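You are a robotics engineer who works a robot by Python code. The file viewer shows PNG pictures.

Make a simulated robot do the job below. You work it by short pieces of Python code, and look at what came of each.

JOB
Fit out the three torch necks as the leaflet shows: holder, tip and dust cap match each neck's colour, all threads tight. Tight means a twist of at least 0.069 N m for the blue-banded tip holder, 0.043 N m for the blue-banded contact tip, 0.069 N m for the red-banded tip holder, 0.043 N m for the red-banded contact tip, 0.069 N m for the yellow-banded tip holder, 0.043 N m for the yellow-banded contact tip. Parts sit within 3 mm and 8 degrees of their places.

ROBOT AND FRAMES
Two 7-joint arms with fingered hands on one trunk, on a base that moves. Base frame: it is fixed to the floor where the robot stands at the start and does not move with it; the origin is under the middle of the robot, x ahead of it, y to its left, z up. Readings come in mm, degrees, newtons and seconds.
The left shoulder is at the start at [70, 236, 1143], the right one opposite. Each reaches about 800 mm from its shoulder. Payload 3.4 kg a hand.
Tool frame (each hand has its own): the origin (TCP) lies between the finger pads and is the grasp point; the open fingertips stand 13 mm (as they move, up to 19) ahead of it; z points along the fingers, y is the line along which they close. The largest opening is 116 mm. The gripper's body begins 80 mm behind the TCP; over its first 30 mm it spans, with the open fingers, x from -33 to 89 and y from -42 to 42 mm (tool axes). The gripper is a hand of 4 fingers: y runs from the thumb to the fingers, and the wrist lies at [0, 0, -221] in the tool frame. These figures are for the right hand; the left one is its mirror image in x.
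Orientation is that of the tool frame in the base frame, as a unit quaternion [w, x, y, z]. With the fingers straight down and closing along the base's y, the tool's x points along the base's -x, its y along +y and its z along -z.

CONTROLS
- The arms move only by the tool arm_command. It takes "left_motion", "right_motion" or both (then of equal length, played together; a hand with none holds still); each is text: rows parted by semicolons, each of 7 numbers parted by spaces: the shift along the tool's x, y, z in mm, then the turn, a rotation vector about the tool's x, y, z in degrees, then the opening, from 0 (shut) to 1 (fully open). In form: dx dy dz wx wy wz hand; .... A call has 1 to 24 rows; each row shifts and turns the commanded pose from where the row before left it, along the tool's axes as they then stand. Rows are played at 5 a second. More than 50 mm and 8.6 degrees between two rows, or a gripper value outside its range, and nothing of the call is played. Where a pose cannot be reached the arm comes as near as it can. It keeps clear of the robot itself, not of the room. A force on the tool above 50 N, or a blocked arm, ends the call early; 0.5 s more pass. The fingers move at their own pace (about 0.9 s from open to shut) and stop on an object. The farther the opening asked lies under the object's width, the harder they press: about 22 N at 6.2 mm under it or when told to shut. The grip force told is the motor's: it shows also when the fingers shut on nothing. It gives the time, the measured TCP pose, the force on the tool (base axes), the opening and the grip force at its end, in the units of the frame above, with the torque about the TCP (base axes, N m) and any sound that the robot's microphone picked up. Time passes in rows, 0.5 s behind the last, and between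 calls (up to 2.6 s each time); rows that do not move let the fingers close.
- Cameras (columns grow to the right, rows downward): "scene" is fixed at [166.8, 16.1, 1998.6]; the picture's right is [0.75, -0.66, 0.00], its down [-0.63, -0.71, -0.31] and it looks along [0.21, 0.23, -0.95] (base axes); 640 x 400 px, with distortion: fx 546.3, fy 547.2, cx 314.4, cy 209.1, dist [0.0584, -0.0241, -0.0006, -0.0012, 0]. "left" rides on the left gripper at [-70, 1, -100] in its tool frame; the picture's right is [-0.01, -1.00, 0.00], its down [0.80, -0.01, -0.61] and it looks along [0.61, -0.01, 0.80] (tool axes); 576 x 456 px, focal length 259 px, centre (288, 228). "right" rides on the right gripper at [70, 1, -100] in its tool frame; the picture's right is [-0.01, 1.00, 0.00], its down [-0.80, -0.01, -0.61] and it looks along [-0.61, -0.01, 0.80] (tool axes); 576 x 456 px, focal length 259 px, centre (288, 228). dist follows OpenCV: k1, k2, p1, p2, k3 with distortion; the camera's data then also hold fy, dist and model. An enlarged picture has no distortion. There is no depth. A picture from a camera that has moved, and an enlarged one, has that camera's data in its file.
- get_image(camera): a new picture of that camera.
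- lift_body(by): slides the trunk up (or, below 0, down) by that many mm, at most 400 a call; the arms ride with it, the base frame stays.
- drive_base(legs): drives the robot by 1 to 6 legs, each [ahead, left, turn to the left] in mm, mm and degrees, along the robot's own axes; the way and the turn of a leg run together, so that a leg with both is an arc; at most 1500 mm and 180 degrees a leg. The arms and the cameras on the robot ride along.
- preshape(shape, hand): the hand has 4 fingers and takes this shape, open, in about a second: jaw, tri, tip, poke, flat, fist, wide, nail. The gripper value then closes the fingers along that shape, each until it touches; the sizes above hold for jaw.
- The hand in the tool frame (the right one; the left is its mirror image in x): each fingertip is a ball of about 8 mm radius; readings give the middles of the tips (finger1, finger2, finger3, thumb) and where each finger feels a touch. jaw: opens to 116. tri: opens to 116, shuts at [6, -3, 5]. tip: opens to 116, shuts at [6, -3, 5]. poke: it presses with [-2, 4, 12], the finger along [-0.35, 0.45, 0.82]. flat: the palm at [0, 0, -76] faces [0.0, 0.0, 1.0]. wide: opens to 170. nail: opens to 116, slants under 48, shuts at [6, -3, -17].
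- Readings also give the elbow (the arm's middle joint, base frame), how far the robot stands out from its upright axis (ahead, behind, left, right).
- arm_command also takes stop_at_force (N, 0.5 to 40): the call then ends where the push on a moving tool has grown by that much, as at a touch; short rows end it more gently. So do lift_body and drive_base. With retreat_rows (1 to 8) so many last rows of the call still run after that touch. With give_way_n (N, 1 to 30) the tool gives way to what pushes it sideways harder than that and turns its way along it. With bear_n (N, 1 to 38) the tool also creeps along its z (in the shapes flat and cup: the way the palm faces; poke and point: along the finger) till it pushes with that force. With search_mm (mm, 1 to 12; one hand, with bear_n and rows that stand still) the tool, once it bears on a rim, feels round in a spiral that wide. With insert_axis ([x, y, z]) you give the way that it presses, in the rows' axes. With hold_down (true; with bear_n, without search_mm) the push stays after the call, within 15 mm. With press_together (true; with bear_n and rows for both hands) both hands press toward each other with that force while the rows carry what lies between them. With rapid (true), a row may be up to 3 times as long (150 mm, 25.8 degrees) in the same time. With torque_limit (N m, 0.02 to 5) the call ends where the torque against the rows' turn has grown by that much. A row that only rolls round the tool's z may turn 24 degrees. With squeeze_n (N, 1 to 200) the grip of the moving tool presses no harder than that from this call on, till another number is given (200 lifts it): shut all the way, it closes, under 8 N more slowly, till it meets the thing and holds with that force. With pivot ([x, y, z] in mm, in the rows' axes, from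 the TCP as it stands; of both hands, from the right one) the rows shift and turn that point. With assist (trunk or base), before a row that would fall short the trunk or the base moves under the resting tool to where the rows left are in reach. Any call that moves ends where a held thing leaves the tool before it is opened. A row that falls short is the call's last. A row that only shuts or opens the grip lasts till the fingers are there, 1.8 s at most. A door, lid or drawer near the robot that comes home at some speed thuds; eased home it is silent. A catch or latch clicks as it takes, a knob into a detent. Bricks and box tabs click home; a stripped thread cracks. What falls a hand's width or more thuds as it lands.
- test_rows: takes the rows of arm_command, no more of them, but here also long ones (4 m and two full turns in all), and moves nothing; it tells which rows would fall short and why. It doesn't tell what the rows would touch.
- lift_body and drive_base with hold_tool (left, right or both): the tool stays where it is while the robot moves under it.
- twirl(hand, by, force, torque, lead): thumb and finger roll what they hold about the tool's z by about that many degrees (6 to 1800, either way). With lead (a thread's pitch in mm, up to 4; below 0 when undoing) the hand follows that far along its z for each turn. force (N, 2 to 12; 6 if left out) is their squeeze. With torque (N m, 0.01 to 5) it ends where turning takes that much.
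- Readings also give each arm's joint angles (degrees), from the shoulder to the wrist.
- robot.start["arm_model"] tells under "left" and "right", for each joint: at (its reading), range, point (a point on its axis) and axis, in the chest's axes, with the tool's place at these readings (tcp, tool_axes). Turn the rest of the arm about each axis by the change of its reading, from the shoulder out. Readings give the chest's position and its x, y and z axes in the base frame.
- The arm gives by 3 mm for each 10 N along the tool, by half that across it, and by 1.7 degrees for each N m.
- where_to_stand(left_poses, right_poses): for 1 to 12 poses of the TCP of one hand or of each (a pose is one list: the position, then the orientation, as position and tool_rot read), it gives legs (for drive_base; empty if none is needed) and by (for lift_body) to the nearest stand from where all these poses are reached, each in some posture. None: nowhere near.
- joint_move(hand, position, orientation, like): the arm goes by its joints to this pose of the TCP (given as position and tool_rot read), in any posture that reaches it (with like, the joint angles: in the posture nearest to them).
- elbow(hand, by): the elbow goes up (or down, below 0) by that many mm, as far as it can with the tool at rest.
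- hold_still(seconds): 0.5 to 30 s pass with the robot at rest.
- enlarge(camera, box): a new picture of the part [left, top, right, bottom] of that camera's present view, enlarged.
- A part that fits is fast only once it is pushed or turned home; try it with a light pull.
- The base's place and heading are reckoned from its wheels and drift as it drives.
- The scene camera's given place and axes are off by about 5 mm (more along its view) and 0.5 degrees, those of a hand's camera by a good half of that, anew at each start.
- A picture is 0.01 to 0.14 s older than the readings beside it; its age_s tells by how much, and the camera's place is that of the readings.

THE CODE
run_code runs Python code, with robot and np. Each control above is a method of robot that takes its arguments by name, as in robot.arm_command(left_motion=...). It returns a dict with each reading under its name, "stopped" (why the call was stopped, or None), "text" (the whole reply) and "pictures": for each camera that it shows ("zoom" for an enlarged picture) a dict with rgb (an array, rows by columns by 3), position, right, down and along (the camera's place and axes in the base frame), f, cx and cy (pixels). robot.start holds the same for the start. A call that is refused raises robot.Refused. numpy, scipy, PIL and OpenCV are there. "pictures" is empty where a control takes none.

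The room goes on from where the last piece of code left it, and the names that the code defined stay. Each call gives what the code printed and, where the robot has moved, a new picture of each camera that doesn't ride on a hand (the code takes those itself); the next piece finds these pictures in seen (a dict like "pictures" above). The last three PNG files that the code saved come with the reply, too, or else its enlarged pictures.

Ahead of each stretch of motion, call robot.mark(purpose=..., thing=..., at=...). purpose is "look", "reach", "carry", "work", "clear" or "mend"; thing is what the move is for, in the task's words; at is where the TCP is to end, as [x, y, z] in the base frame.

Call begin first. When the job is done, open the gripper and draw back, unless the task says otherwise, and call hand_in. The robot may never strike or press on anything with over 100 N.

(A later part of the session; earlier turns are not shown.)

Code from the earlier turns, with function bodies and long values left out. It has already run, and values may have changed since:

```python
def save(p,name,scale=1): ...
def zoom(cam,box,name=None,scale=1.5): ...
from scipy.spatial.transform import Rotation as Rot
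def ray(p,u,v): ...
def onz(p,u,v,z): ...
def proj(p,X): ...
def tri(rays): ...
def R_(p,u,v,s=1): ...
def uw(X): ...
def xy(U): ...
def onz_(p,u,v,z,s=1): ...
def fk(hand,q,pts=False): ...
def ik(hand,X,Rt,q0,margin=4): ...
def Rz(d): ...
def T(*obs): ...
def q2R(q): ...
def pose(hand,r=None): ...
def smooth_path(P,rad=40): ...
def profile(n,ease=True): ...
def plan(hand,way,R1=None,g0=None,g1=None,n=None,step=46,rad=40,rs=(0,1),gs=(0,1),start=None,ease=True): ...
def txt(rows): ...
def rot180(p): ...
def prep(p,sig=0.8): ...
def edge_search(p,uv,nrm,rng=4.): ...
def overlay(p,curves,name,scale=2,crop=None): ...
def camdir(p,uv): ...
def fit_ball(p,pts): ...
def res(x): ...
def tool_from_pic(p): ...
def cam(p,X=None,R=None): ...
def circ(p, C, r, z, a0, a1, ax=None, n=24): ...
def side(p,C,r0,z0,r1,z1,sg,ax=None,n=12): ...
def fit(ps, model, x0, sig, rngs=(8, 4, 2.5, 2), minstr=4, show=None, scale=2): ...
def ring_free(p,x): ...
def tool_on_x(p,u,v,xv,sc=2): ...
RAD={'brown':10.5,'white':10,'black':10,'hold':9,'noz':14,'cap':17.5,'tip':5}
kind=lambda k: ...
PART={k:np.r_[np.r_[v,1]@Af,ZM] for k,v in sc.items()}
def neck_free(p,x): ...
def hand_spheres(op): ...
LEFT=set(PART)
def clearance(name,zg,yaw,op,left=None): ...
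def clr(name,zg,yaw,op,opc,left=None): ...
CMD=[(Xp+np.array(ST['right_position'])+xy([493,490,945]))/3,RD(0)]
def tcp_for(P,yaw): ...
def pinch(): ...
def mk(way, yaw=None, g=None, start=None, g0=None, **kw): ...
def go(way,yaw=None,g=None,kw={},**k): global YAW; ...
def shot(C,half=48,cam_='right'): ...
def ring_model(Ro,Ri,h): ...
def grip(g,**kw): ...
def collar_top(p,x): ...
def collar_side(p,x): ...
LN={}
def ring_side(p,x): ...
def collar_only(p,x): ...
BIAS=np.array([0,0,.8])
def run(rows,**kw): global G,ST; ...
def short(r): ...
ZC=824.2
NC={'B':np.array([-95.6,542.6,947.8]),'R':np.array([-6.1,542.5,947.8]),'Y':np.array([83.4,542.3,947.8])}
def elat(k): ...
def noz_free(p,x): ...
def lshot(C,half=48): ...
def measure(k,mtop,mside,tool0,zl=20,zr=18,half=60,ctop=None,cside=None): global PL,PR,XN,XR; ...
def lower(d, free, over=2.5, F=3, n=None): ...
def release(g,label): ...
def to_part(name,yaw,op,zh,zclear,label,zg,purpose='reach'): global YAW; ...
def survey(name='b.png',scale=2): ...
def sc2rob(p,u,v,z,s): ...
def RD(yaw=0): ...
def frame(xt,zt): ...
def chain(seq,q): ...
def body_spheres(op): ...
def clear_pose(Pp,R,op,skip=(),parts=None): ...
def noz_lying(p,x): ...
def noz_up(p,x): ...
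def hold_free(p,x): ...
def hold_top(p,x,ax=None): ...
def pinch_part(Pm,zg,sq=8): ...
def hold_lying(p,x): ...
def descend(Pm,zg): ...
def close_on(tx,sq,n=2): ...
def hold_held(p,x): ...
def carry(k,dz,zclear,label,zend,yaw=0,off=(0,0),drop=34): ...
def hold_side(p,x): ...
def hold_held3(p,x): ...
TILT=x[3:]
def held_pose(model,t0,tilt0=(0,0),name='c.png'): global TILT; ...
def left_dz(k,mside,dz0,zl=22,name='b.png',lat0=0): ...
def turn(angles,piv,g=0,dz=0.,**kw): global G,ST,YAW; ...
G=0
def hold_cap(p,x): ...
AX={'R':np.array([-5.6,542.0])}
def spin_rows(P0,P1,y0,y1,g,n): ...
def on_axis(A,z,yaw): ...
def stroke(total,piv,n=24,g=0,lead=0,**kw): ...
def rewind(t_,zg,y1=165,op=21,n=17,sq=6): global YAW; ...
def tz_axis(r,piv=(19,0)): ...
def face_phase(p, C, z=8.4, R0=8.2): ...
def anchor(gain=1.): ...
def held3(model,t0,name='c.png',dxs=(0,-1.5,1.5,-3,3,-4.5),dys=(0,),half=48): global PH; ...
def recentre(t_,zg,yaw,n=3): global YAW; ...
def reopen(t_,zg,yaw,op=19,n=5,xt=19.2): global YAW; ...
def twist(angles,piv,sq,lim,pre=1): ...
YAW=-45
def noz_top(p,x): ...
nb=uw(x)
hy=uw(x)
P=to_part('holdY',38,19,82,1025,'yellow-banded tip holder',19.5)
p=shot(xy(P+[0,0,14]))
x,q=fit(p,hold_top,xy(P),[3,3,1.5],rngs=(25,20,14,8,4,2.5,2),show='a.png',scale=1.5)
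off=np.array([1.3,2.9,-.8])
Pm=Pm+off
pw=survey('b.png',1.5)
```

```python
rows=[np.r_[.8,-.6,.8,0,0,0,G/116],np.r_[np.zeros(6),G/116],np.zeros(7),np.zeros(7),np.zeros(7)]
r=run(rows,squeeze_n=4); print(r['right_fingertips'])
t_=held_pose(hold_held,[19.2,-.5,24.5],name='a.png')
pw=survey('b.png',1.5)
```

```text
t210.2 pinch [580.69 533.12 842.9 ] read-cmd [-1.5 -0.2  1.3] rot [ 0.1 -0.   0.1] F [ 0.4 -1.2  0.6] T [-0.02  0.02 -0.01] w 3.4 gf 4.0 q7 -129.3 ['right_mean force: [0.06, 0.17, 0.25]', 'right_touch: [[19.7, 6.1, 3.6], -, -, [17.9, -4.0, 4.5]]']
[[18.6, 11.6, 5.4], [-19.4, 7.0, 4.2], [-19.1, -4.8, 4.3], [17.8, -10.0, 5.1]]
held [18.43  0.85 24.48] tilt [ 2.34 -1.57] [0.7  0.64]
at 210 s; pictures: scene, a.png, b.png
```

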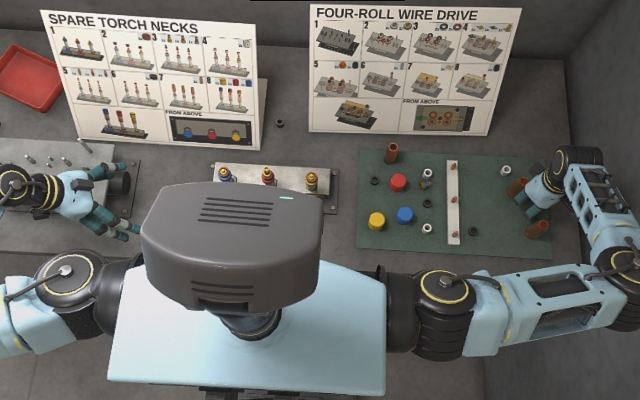

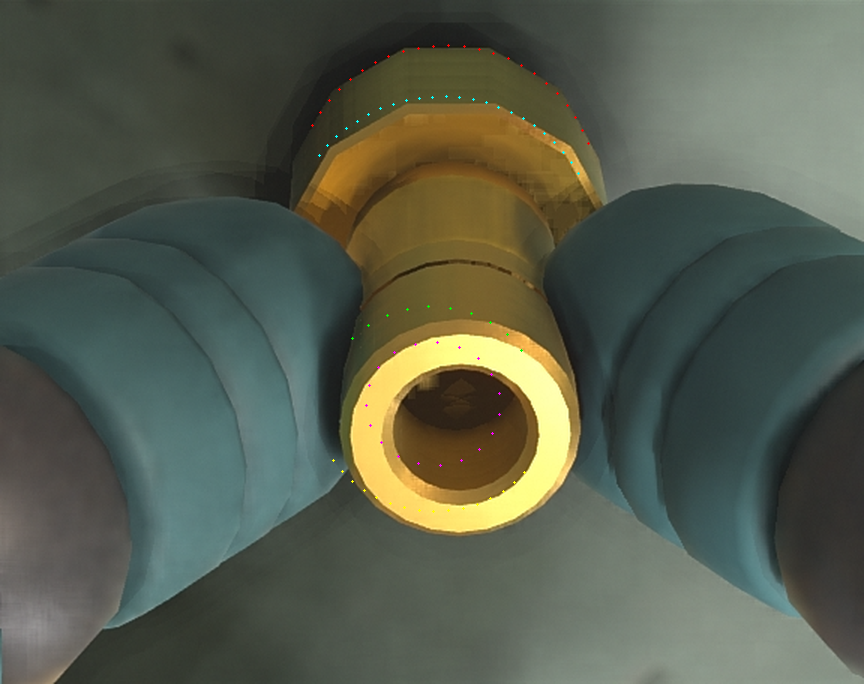

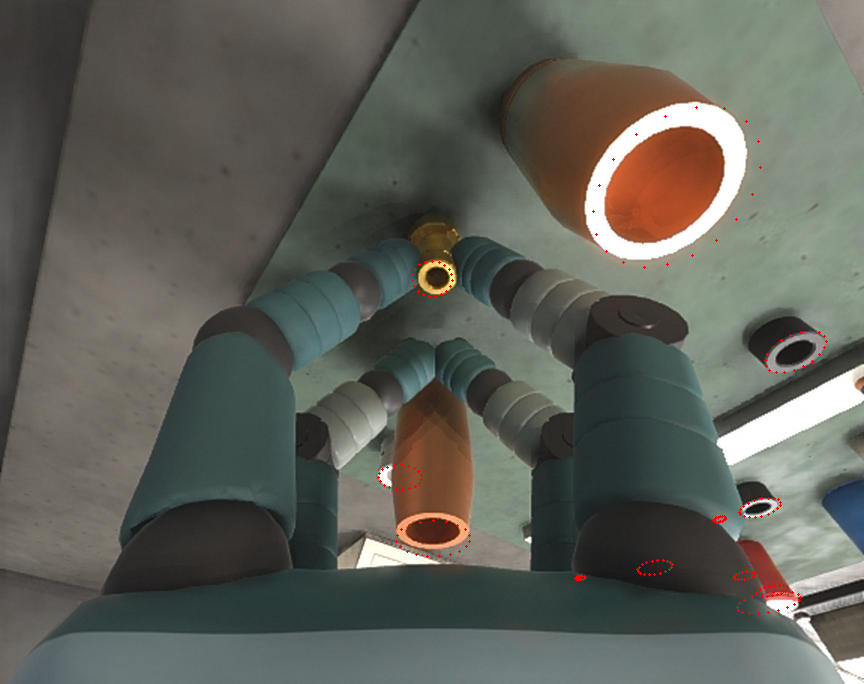

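```python
def held_pose(model,t0,tilt0=(0,0),name='c.png',half=48):
    global TILT,PH
    p=shot(CMD[0]+CMD[1]@(np.array(t0,float)*[1,1,.5]),half=half); best=None; PH=p
    for dx,dy in [(0,0),(-1.2,0),(1.2,0),(0,1.2),(0,-1.2),(-1.2,1.2),(-1.2,-1.2)]:
        x,q=fit(p,model,np.r_[CMD[0]+CMD[1]@(np.array(t0,float)+[dx,dy,0]),tilt0],[2,2,1,3,3],rngs=(14,8,4,2.5,2)); sc_=q[1]**2/(q[0]+.4)
        if best is None or sc_>best[0]: best=(sc_,x,q)
    _,x,q=best; TILT=x[3:]; t=CMD[1].T@(x[:3]-CMD[0]); print('held',t,'tilt',x[3:],q)
    if name: overlay(p,[proj(p,c_) for c_ in model(p,x)],name,1.5)
    return t
def fly(way,yaw,rs=(.2,.8),rad=40,g=None,gi=4,step=46):
    # a path whose turn may be quicker than plain rows allow
    global YAW
    P0=pinch(); pts,d=smooth_path([P0]+list(way),rad); y0=YAW; n=3
    ys=lambda s: y0+(yaw-y0)*np.clip((s-rs[0])/(rs[1]-rs[0]),0,1)
    while np.diff(profile(n)).max()*d[-1]>step or np.abs(np.diff(ys(profile(n)))).max()>15: n+=1
    rows=[]; Xp,Rp=CMD
    for i,t in enumerate(profile(n)[1:]):
        y=ys(t); X=tcp_for(np.array([np.interp(t*d[-1],d,pts[:,k]) for k in range(3)]),y); R=RD(y)
        rows.append(np.r_[Rp.T@(X-Xp),np.degrees(Rot.from_matrix(Rp.T@R).as_rotvec()),(G if g is None or i<gi else g)/116]); Xp,Rp=X,R
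    t=robot.test_rows(right_motion=txt(rows))['text']
    if not t.startswith('every'): print(t); raise Exception('reach')
    fast=max(np.linalg.norm(w[3:6]) for w in rows)>8.55 or max(np.linalg.norm(w[:3]) for w in rows)>49.5
    r=run(rows,**(dict(rapid=True) if fast else {})); YAW=yaw; return r
def carry(k,dz,zclear,label,zend,yaw=0,t=(19,0),drop=34,rs=(.2,.8)):
    N=NC[k]; P=pinch()
    robot.mark(purpose='carry',thing=label,at=list(tcp_for(N+[0,0,zend],yaw)))
    E=on_axis(AX[k],N[2]+dz,yaw)-uw(RD(yaw)@[t[0]-19,t[1],0]); zt=max(zclear,E[2]+drop)
    return fly([np.r_[P[:2],max(ZC+140,P[2]+95)],np.r_[max(170,min(P[0]-40,260)),(P[1]+2*N[1])/3,zclear],np.r_[E[:2],zt+8],E],yaw,rs=rs)
t_=held_pose(hold_held,[18.7,.8,24.5],name=None)
AX.update({'R':np.array([-6.0,542.8]),'Y':np.array([84.3,542.5]),'B':np.array([-95.6,543.4])})
LEFT.discard('holdY')
carry('Y',43.5,1015,'yellow-banded tip holder to the yellow neck',31,yaw=165,t=t_,rs=(.3,.93))
t_=held_pose(hold_held,t_)
d=measure('Y',hold_held3,hold_side,t_,zl=22,zr=24)
```

```text
held [18.88  0.81 23.96] tilt [-0.57  1.09] [0.87 0.96]
t214.9 pinch [ 83.81 543.79 991.3 ] read-cmd [ 0.7 -0.8  2.9] rot [ 0.3 -0.   0. ] F [ 0.4 -0.1  0.6] T [-0.01 -0.01  0.  ] w 3.4 gf 4.3 q7 -168.9 ['right_touch: [[19.0, 6.6, 2.7], -, -, [17.1, -3.9, 3.7]]']
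held [18.99  0.5  22.72] tilt [-0.71  0.84] [0.42 0.95]
neck [ 83.2  542.36 947.75] [1.07 0.55] | part in tool [19.2   0.49 22.35] [0.3  0.96] | right d [ 1.13  1.5  26.19] lat 1.14 | left lat -0.02 dz 26.19 [0.23 0.95] [0.4  0.25] | fused [ 1.1   1.11 25.89]
at 215 s; pictures: scene, c.png, a.png, b.png
```

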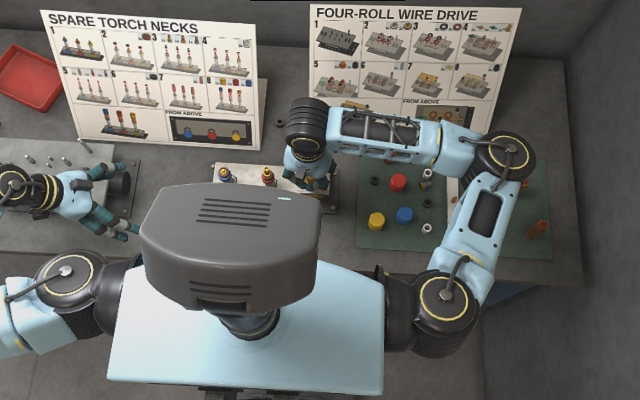

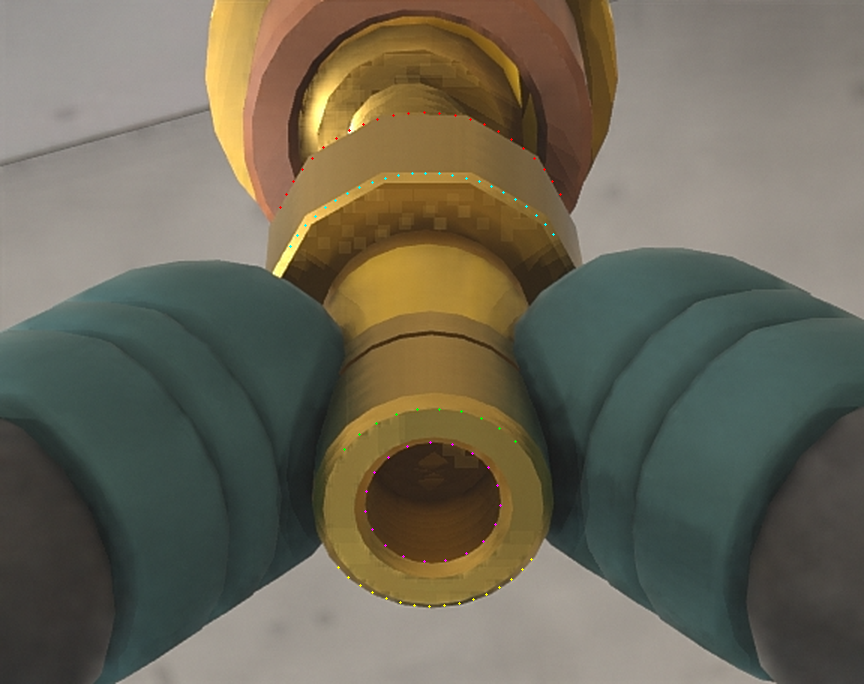

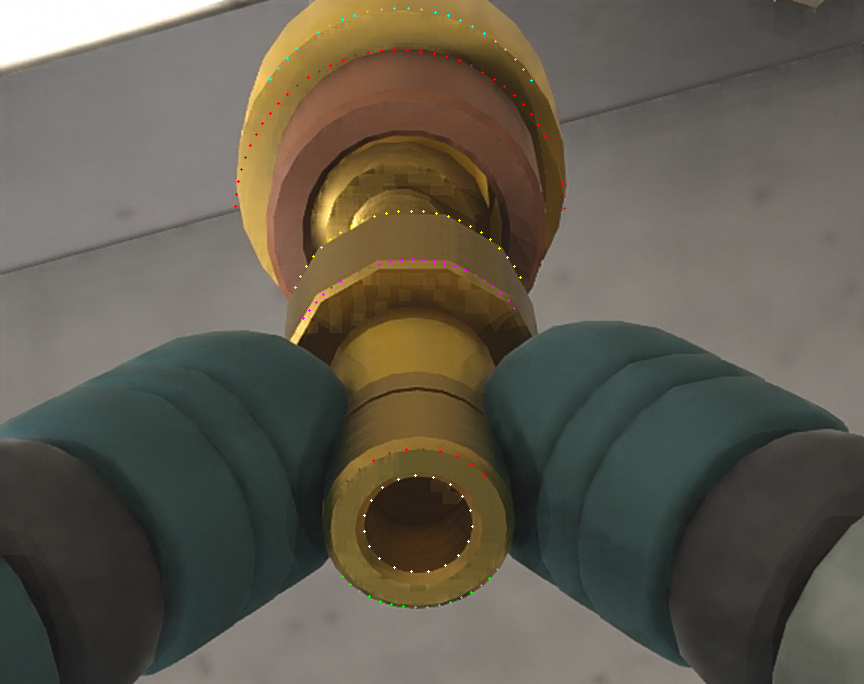

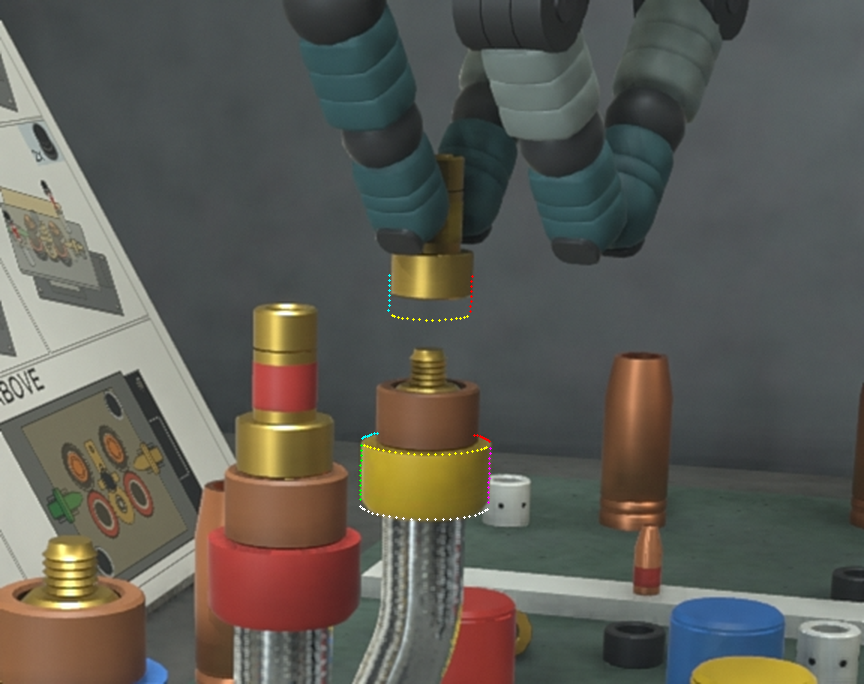

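```python
def mfit(p,model,x0,sig,offs,rngs):
    best=None
    for o in offs:
        x0_=np.array(x0,float); x0_[:3]+=o
        x,q=fit(p,model,x0_,sig,rngs=rngs); sc_=q[1]**2/(q[0]+.4)
        if best is None or sc_>best[0]: best=(sc_,x,q)
    return best[1],best[2]
def collar_only(p,x):
    C=x[:3]
    return [circ(p,C,13.2,0,-105,105,n=44),circ(p,C,13.2,-12.3,-60,60)]
def measure(k,mtop,mside,tool0,zl=20,half=66,ctop=None,cside=None,dzs=(0,2,4,-2,-4)):
    global PR,PL,XN,XR
    N=NC[k]; ctop=ctop or collar_only; cside=cside or collar_side
    Xh=CMD[0]+CMD[1]@tool0
    pr=shot((xy(N+[0,0,-12])+CMD[1][:,0]*13+xy(pinch())-CMD[1][:,0]*8)/2,half=half); pl=lshot(LN[k][:3]+[0,0,zl]); PR,PL=pr,pl
    xr,qr=fit(pr,mtop,Xh,[1,1,.7],rngs=(8,6,4,2.5,2))
    xl,ql=fit(pl,cside,LN[k],[1,1,1.5,.01,.01],rngs=(12,8,6,4,2.5,2)); e=elat(k)
    xs,qs=mfit(pl,mside,xl[:3]+[0,0,xr[2]-N[2]],[1,1,2],[np.array([0,0,z_])+e*l_ for z_ in dzs for l_ in (0,1.5,-1.5)],(6,4,2.5,2)); dl=xs-xl[:3]
    xn,qn=mfit(pr,ctop,np.r_[xr[:2],xr[2]-dl[2]+.8],[2,2,.7],[CMD[1]@np.array([a_,b_,0.]) for a_ in (0,1.5,-1.5,3,-3) for b_ in (0,1.5,-1.5)],(10,6,4,2.5,2)); XN,XR=xn,xr
    d=xr-xn
    rd=xn-pr['position']; rd/=np.linalg.norm(rd); e1=np.cross(rd,[0,0,1.]); e1/=np.linalg.norm(e1); e2=np.cross(rd,e1)
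    A=np.array([e1/.1,e2/.15,rd/1.,e/.25,np.array([0,0,1.])/.3]); b_=np.array([e1@d/.1,e2@d/.15,rd@d/1.,e@dl/.25,dl[2]/.3])
    df=np.linalg.lstsq(A,b_,rcond=None)[0]
    print('neck',uw(xn),qn,'| part in tool',CMD[1].T@(xr-CMD[0]),qr,'| right d',uw(d),'lat %.2f'%(e@d),'| left lat %.2f dz %.2f'%(e@dl,dl[2]),ql,qs,'| fused',uw(df))
    overlay(pr,[proj(pr,c_) for c_ in ctop(pr,xn)+mtop(pr,xr)],'a.png',1.5)
    overlay(pl,[proj(pl,c_) for c_ in mside(pl,xs)+cside(pl,xl)],'b.png',1.5)
    return uw(df)
d=measure('Y',hold_held3,hold_side,t_,zl=22)
```

```text
neck [ 83.75 544.18 944.14] [0.43 0.82] | part in tool [19.12  0.48 22.52] [0.35 0.86] | right d [ 0.56 -0.4  29.64] lat -0.54 | left lat -0.21 dz 30.81 [0.22 0.95] [0.14 1.  ] | fused [ 0.65 -0.06 30.71]
at 215 s; pictures: a.png, b.png
```

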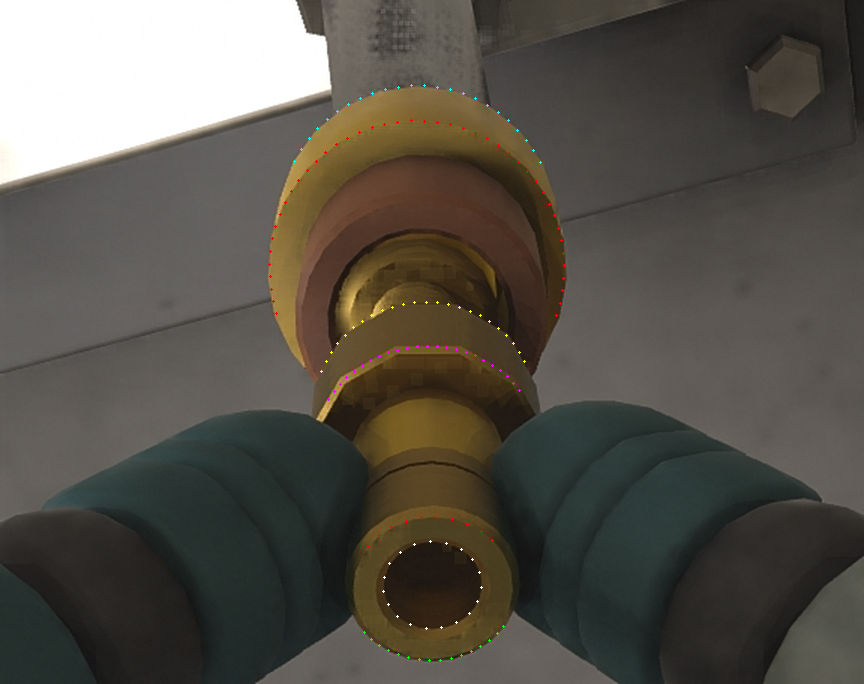

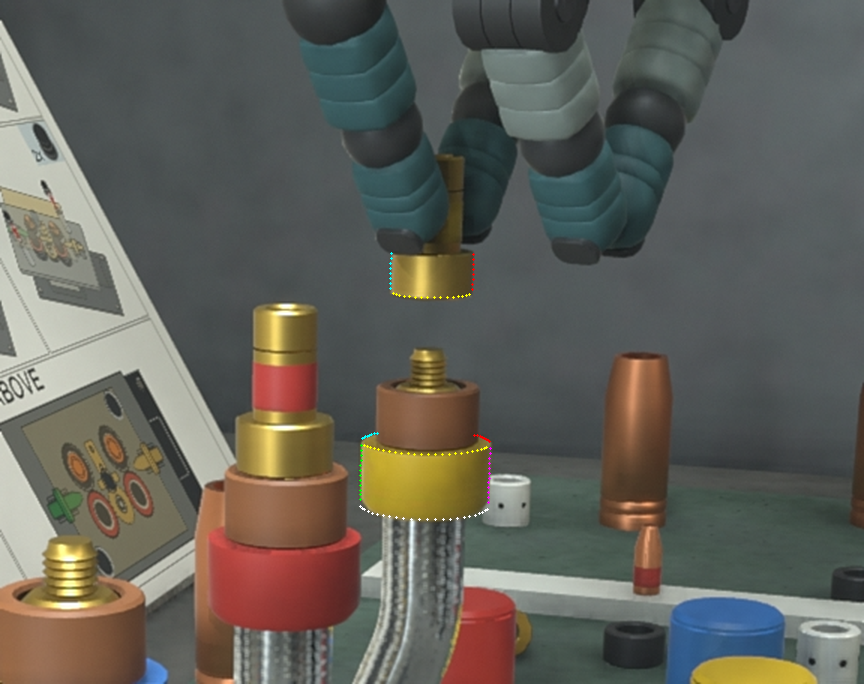

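```python
def set_on(d,ztouch,F=2.0,over=2.5):
    P=pinch()-[d[0],d[1],0]; dz=d[2]-ztouch
    rows=mk([P+[0,0,-min(dz*.35,5)],P+[0,0,-dz-over]],n=int(np.ceil((dz+over)/3)),ease=False,rad=.5)
    return run(rows,stop_at_force=F)
r=set_on(d,17.4)
h1=left_dz('Y',hold_side,17.4)
t_=held_pose(hold_held,t_)
```

```text
planned end [ 83.16 543.85 975.49]
t216.8 pinch [ 83.16 543.85 980.59] read-cmd [-1.3 -1.2  0.8] rot [0.2 0.  0. ] F [-0.8  0.2  0. ] T [-0.03  0.03  0.  ] w 3.4 gf 3.9 q7 -169.2 ['right_touch: [[19.6, 5.7, 2.8], -, -, [18.4, -4.6, 3.0]]', "stopped in row 6 (right hand): the force on the tool changed by as much as was asked; the commanded pose now lies on the row's line, as far along as the tool got"]
left: lat 0.07 dz 17.28 [0.21 0.94] [0.36 0.94]
held [19.28  0.64 22.22] tilt [-0.51  0.07] [0.29 0.97]
at 217 s; pictures: scene, b.png, c.png
```

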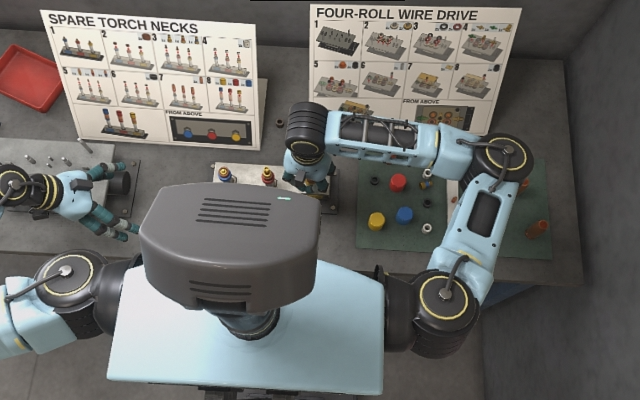

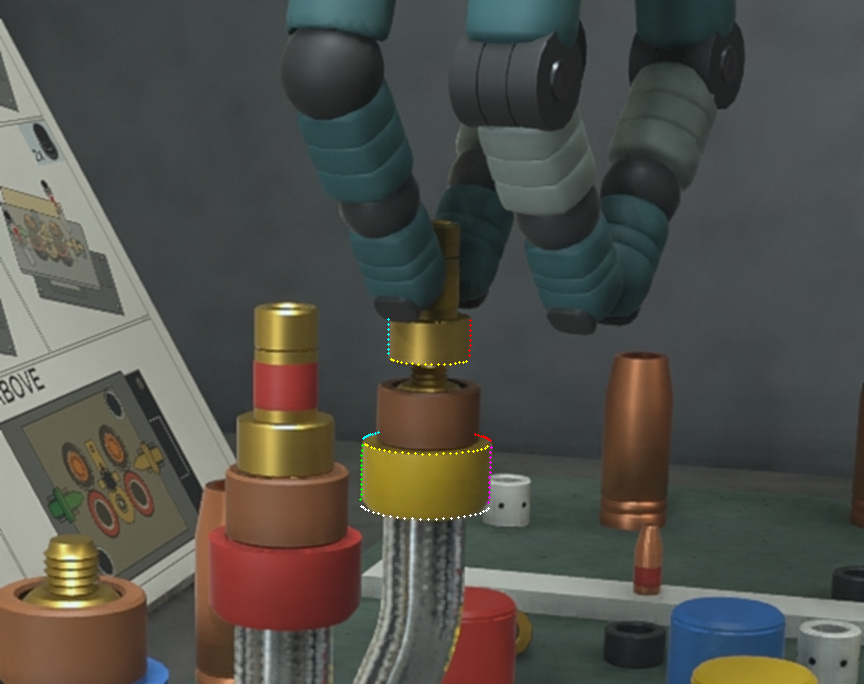

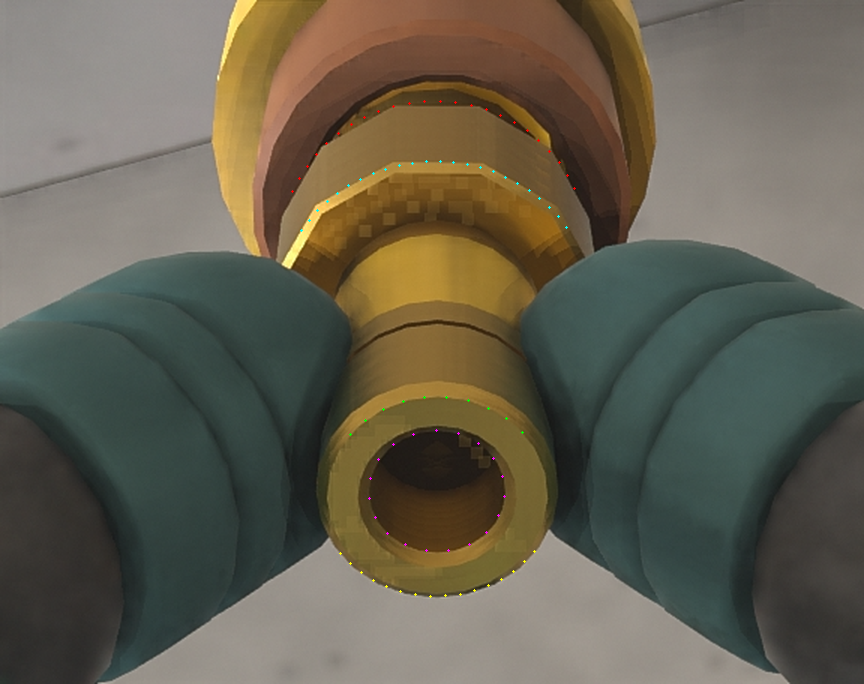

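```python
robot.mark(purpose='work',thing='screw the yellow-banded tip holder on',at=list(tcp_for(pinch()+[0,0,-15],-75)))
r=stroke(336,(t_[0]-1,t_[1]),lead=2.2,torque_limit=.12,squeeze_n=6)
h1=left_dz('Y',hold_side,16.3)
t_=held3(hold_held,t_,dxs=(0,-1.5,1.5))
```

```text
t222.2 pinch [ 82.85 543.6  978.54] read-cmd [-0.3  0.1 -0.2] rot [0.  0.  0.3] F [-0.7  1.1  0.9] T [0.05 0.02 0.07] w 1.4 gf 5.7 q7 161.6 ['right_touch: [[18.2, 5.4, 4.0], -, -, [18.6, -4.0, 5.3]]']
   turned 336 yaw -171  Tz about axis 0.060 ["right joints allow a turn about the tool's z of: [10.0, -340.0]"]
left: lat 0.02 dz 16.28 [0.25 0.91] [0.34 0.97]
held [19.72  0.98 21.03] [0.67 0.94]
at 222 s; pictures: scene, b.png, c.png
```

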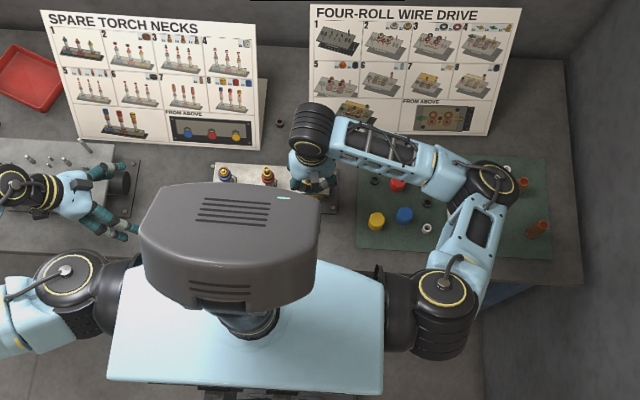

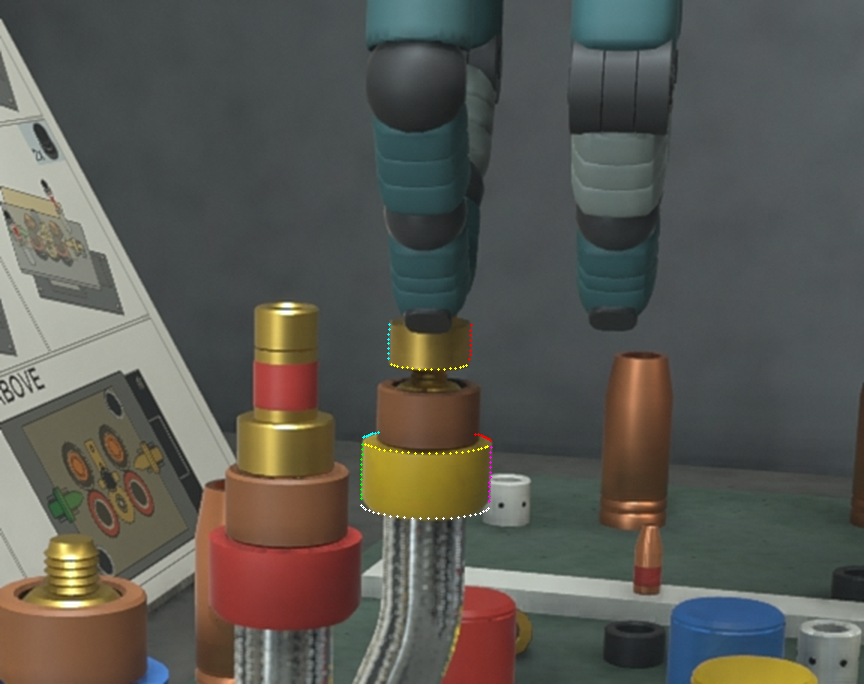

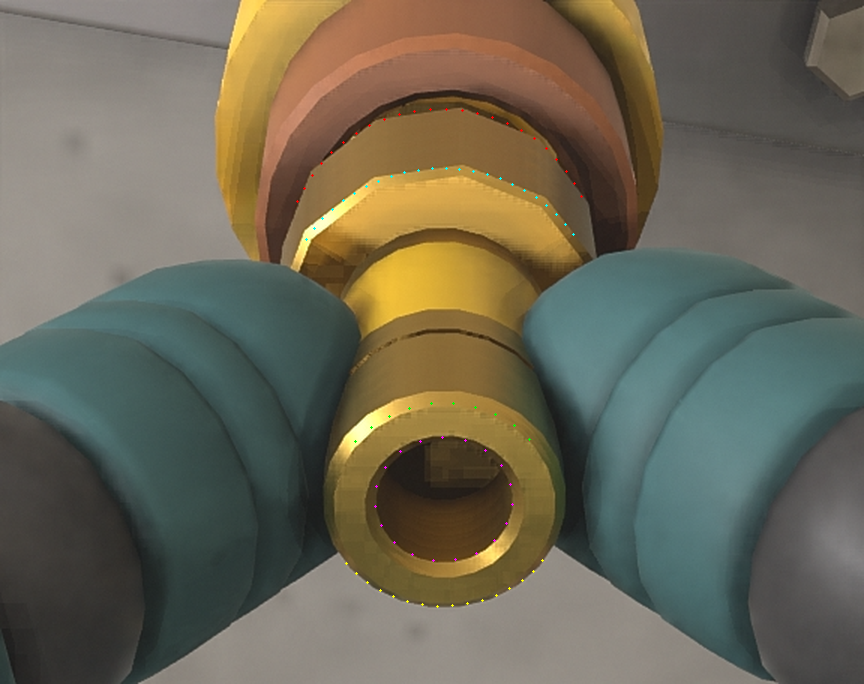

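```python
def orbit_rows(piv,total,n,g,dz=0.,shift=None,prof=None):
    # turn about the vertical through tool point piv (clockwise for total>0); shift is blended in early
    X0,R0=CMD; pv=np.array([piv[0],piv[1],5.]); Pv=X0+R0@pv; rows=[]; Xp,Rp=X0,R0
    for t in (profile(n) if prof is None else prof)[1:]:
        R=RD(YAW-total*t); X=Pv-R@pv-[0,0,dz*t]+(0 if shift is None else shift*min(1,3*t))
        rows.append(np.r_[Rp.T@(X-Xp),np.degrees(Rot.from_matrix(Rp.T@R).as_rotvec()),g/116]); Xp,Rp=X,R
    return rows
def after_stop(r,y0,total):
    global YAW
    Xr,Rr=pose('right',r); a=np.degrees(Rot.from_matrix(Rr@RD(0).T).as_rotvec()[2]); ks=a+360*np.arange(-1,2)
    YAW=ks[np.argmin(np.abs(ks-np.clip(ks,y0-total-5,y0+5)))]; CMD[0]=Xr-BIAS; CMD[1]=Rr; print('   stopped after %.0f deg'%(y0-YAW))
def stroke2(t_,total,lead,sq,lim,prof=None,n=24):
    global YAW
    y0=YAW; r=run(orbit_rows((t_[0]-1,t_[1]),total,n,0,lead*total/360,prof=prof),rapid=True,torque_limit=lim,squeeze_n=sq); YAW=y0-total
    if r['stopped']: after_stop(r,y0,total)
    print('   Tz %.3f'%tz_axis(r)); return r
def rewind2(Cax,zg,y1=165,op=21,n=17,sq=6,close=True):
    # Cax: axis point (part's bottom) in commanded table coordinates
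    global YAW
    P0=pinch(); y0=YAW; g=op/116; rows=[np.r_[np.zeros(6),g]]; Xp,Rp=CMD; z1=Cax[2]+zg
    e0=P0-on_axis(Cax[:2],z1,y0)
    for t in profile(n)[1:]:
        y=y0+(y1-y0)*t; X=tcp_for(on_axis(Cax[:2],z1,y)+e0*max(0,1-2*t),y); R=RD(y)
        rows.append(np.r_[Rp.T@(X-Xp),np.degrees(Rot.from_matrix(Rp.T@R).as_rotvec()),g]); Xp,Rp=X,R
    rows+=[np.r_[np.zeros(6),g]]+([np.zeros(7)]*3 if close else [])
    r=run(rows,rapid=True,squeeze_n=sq); assert not r['stopped']; YAW=y1; return r
def axis_from(t_):
    C=uw(CMD[0]+CMD[1]@t_); C[:2]-=uw(CMD[1][:,0])[:2]; return C
Cax=axis_from(np.array([19.4,.7,21.0]))
for i in range(3):
    rewind2(Cax,19)
    t_=held3(hold_held,[19,0,24],'a.png',dxs=(0,-1.5,1.5))
    assert abs(t_[0]-19)<1.6
    Cax=Cax+.7*(axis_from(t_)-Cax)-[0,0,1.1]
    r=stroke2(t_,338,1.2,6,.12)
    h1=left_dz('Y',hold_side,h1-1.1)
    if r['stopped']: break
t_=held3(hold_held,t_,dxs=(0,-1.5,1.5))
```

```text
t228.2 pinch [ 83.89 544.08 981.54] read-cmd [-0.9 -0.9 -0.5] rot [0.  0.  0.3] F [0.1 2.3 1.1] T [0.05 0.01 0.  ] w 0.1 gf 5.7 q7 -168.3 ['right_mean force: [-0.06, 0.51, 0.17]', 'right_touch: [[18.0, 6.8, 5.0], -, -, [17.7, -3.5, 4.9]]']
held [19.36  0.96 23.56] [0.69 0.97]
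t233.7 pinch [ 83.62 543.73 980.41] read-cmd [-0.9  0.1 -1.5] rot [-0.1  0.1  0.1] F [-1.7  0.   1.1] T [ 0.05 -0.05  0.05] w 0.0 gf 6.1 q7 164.1 ['right_touch: [[18.0, 6.8, 4.7], -, -, [18.4, -4.3, 5.1]]']
   Tz 0.018
left: lat 0.12 dz 15.02 [0.2  0.94] [0.31 0.97]
t239.8 pinch [ 84.6  544.15 980.74] read-cmd [-1.2 -1.5 -1.9] rot [-0.2 -0.   0. ] F [0.2 0.5 0.1] T [0.01 0.01 0.  ] w 4.7 gf 5.7 q7 -168.1 ['right_mean force: [0.09, -0.07, 0.05]', 'right_touch: [[18.6, 5.7, 3.8], -, -, [17.9, -5.0, 3.6]]']
held [19.51 -0.04 22.51] [0.76 0.96]
t245.2 pinch [ 84.42 544.18 979.62] read-cmd [-0.3 -0.4 -1.9] rot [-0.1  0.   0.3] F [-0.8  1.5  0.4] T [0.01 0.   0.02] w 4.3 gf 6.0 q7 163.5 ['right_touch: [[18.2, 5.0, 4.4], -, -, [19.1, -5.7, 4.1]]']
   Tz 0.009
left: lat 0.14 dz 13.97 [0.21 0.93] [0.21 0.94]
t251.0 pinch [ 84.67 544.5  980.69] read-cmd [ 0.  -0.8 -2.1] rot [-0.1 -0.1 -0.1] F [-0.3  0.6  0.4] T [ 0.   -0.03 -0.03] w 3.5 gf 6.0 q7 -168.2 ['right_mean force: [0.2, 0.2, 0.06]', 'right_touch: [[18.4, 4.4, 4.2], -, -, [18.0, -6.3, 3.9]]']
held [18.22 -0.23 22.82] [0.58 0.98]
t256.3 pinch [ 83.99 544.64 979.56] read-cmd [-1.4  0.4 -2.7] rot [-0.1 -0.1  0.2] F [-0.4  3.1 -0.6] T [0.01 0.02 0.02] w 3.8 gf 5.9 q7 163.6 ['right_touch: [[17.7, 4.9, 4.2], -, -, [18.1, -5.3, 4.9]]']
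   Tz 0.019
left: lat 0.18 dz 12.93 [0.19 0.95] [0.15 0.97]
held [17.85 -0.59 21.82] [0.64 0.97]
at 256 s; pictures: scene, a.png, b.png, c.png
```

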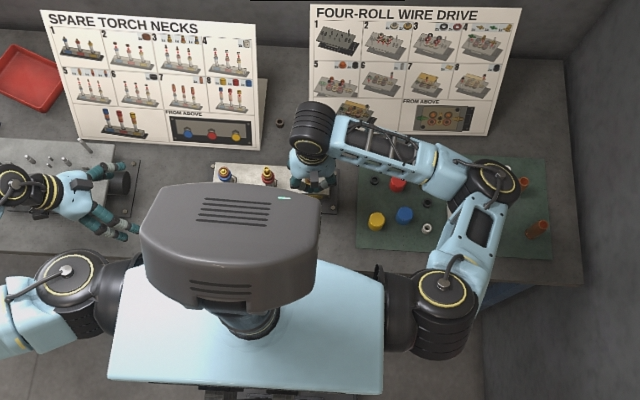

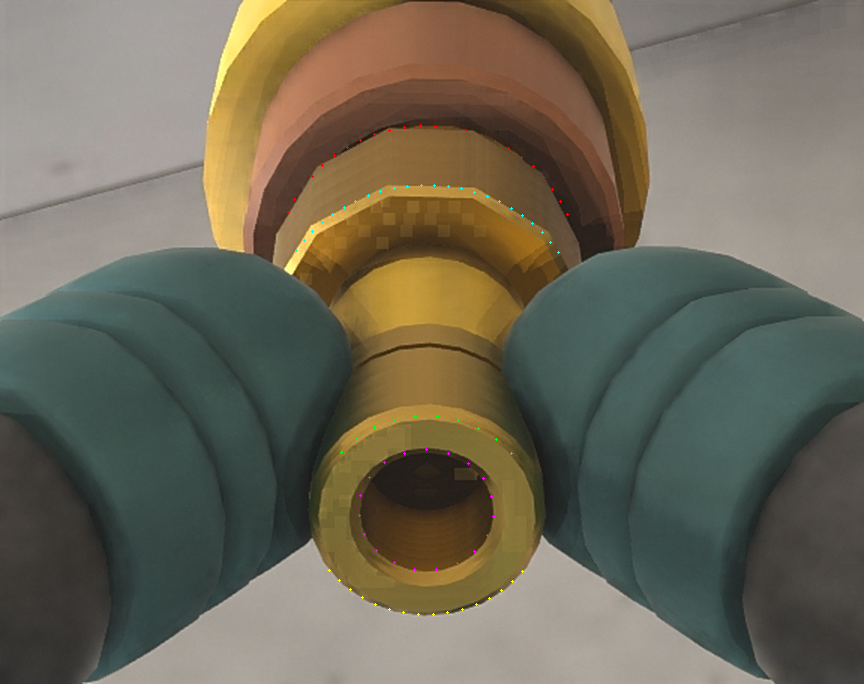

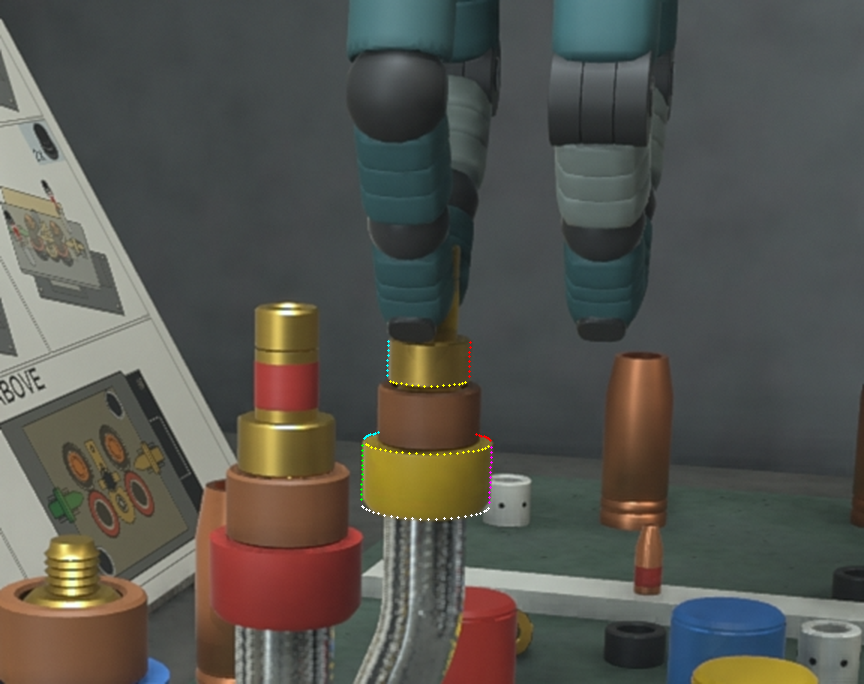

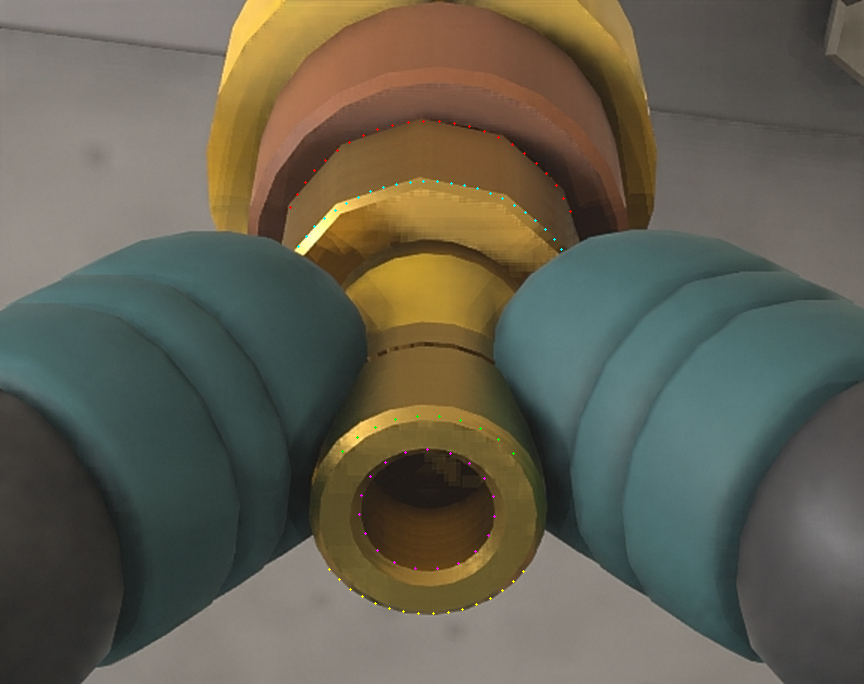

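```python
Cax[2]-=.7
rewind2(Cax,5.0,op=27,close=False,sq=18)
t_=held3(hold_top,[19,0,10],'a.png',dxs=(0,-1.5,1.5)); print(face_phase(PH,CMD[0]+CMD[1]@t_))
save(lshot(LN['Y'][:3]+[0,0,22]),'b.png',1.5)
```

```text
t261.3 pinch [ 84.37 544.01 965.71] read-cmd [-0.5 -1.9 -2.6] rot [-0.1 -0.1  0.1] F [ 0.5 -0.2 -0.9] T [-0.02  0.01  0.  ] w 27.7 gf 0.0 q7 -168.2 []
held [18.74  0.03  8.26] [0.73 0.86]
(np.float64(26.800678084835933), np.float64(0.0341143354244435))
at 261 s; pictures: scene, a.png, b.png
```

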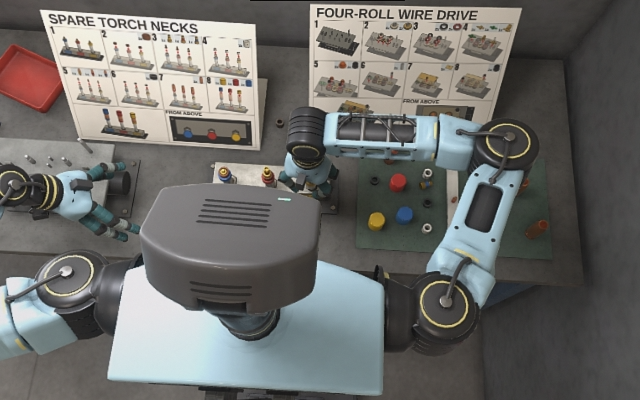

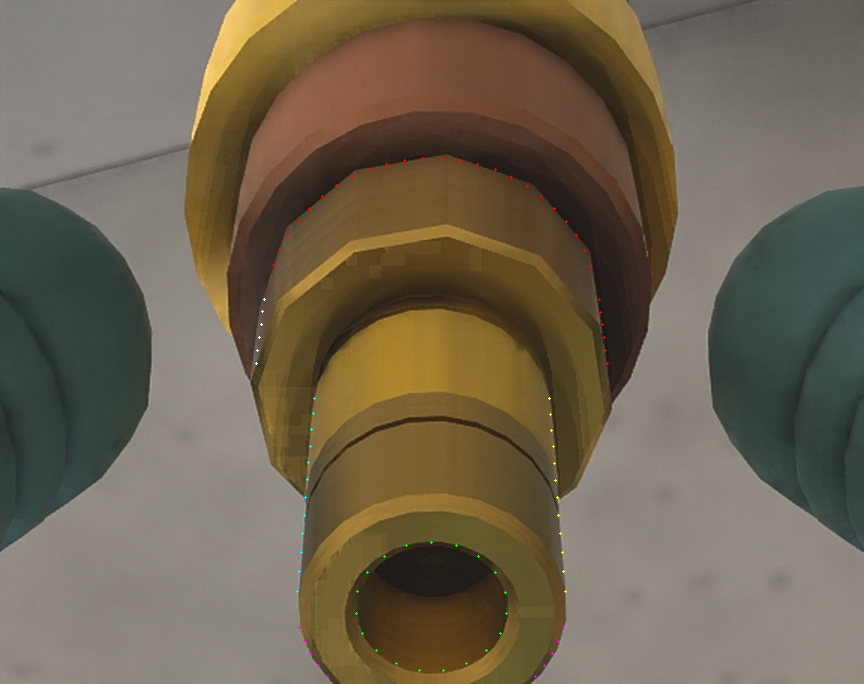

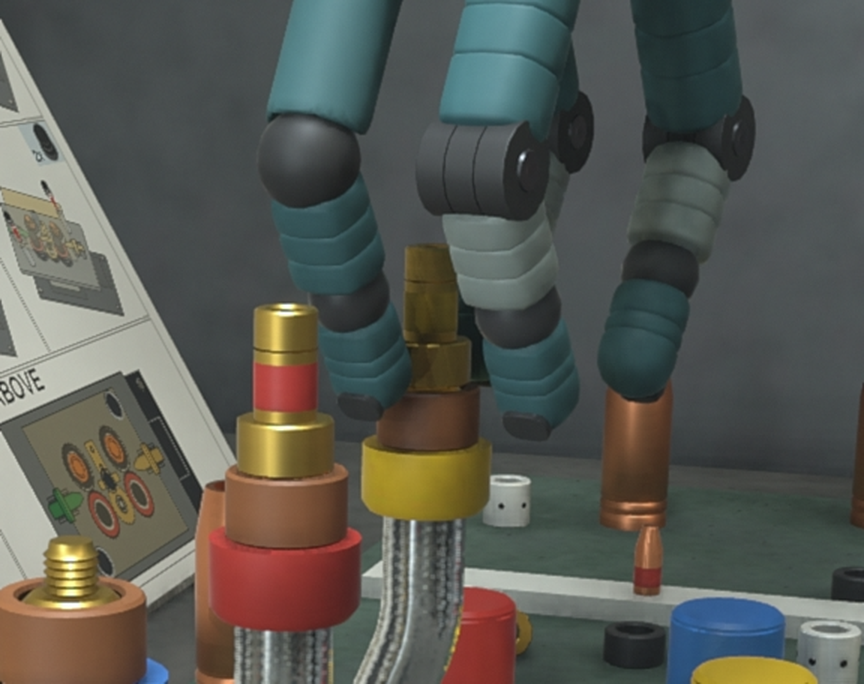

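```python
def final_stroke(t_,angles,sq,lim,up=0.,lead=1.2):
    global YAW
    pre=[]; X0=CMD[0].copy()
    if up: pre=[np.r_[0,0,-up,0,0,0,G/116]]; CMD[0]=X0-CMD[1][:,2]*up
    if G>0: pre+=[np.zeros(7)]
    total=sum(angles); prof=np.r_[0,np.cumsum(angles)]/total
    rows=pre+orbit_rows((t_[0]-1,t_[1]),total,len(angles),0,lead*total/360,prof=prof); CMD[0]=X0; y0=YAW
    r=run(rows,rapid=True,torque_limit=lim,squeeze_n=sq); YAW=y0-total
    if r['stopped']: after_stop(r,y0,total)
    print('   Tz %.3f'%tz_axis(r),r['right_fingertips']); return r
r=final_stroke(t_,[8]+[14.5]*11+[10]+[7]*9,18,.105,up=1.5)
t_=held3(hold_held,[19,0,9.5],'c.png',dxs=(0,-1.5,1.5)); print(face_phase(PH,CMD[0]+CMD[1]@t_))
save(lshot(LN['Y'][:3]+[0,0,22]),'b.png',1.5)
```

```text
t267.3 pinch [ 82.86 542.44 966.41] read-cmd [-2.6  0.2 -2.5] rot [0.1 0.2 0.1] F [-6.1  0.7  0.4] T [ 0.   -0.01  0.  ] w 7.2 gf 18.2 q7 64.0 ['right_touch: [[17.4, 8.2, 3.2], -, -, [18.3, -8.2, 3.8]]']
   Tz 0.042 [[18.8, 13.2, 4.0], [-19.4, 5.6, 4.5], [-19.4, -5.1, 5.8], [19.3, -13.3, 4.4]]
held [16.91  0.06  9.27] [0.96 0.48]
(np.float64(11.006039274500836), np.float64(0.06366675005658005))
at 267 s; pictures: scene, c.png, b.png
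```

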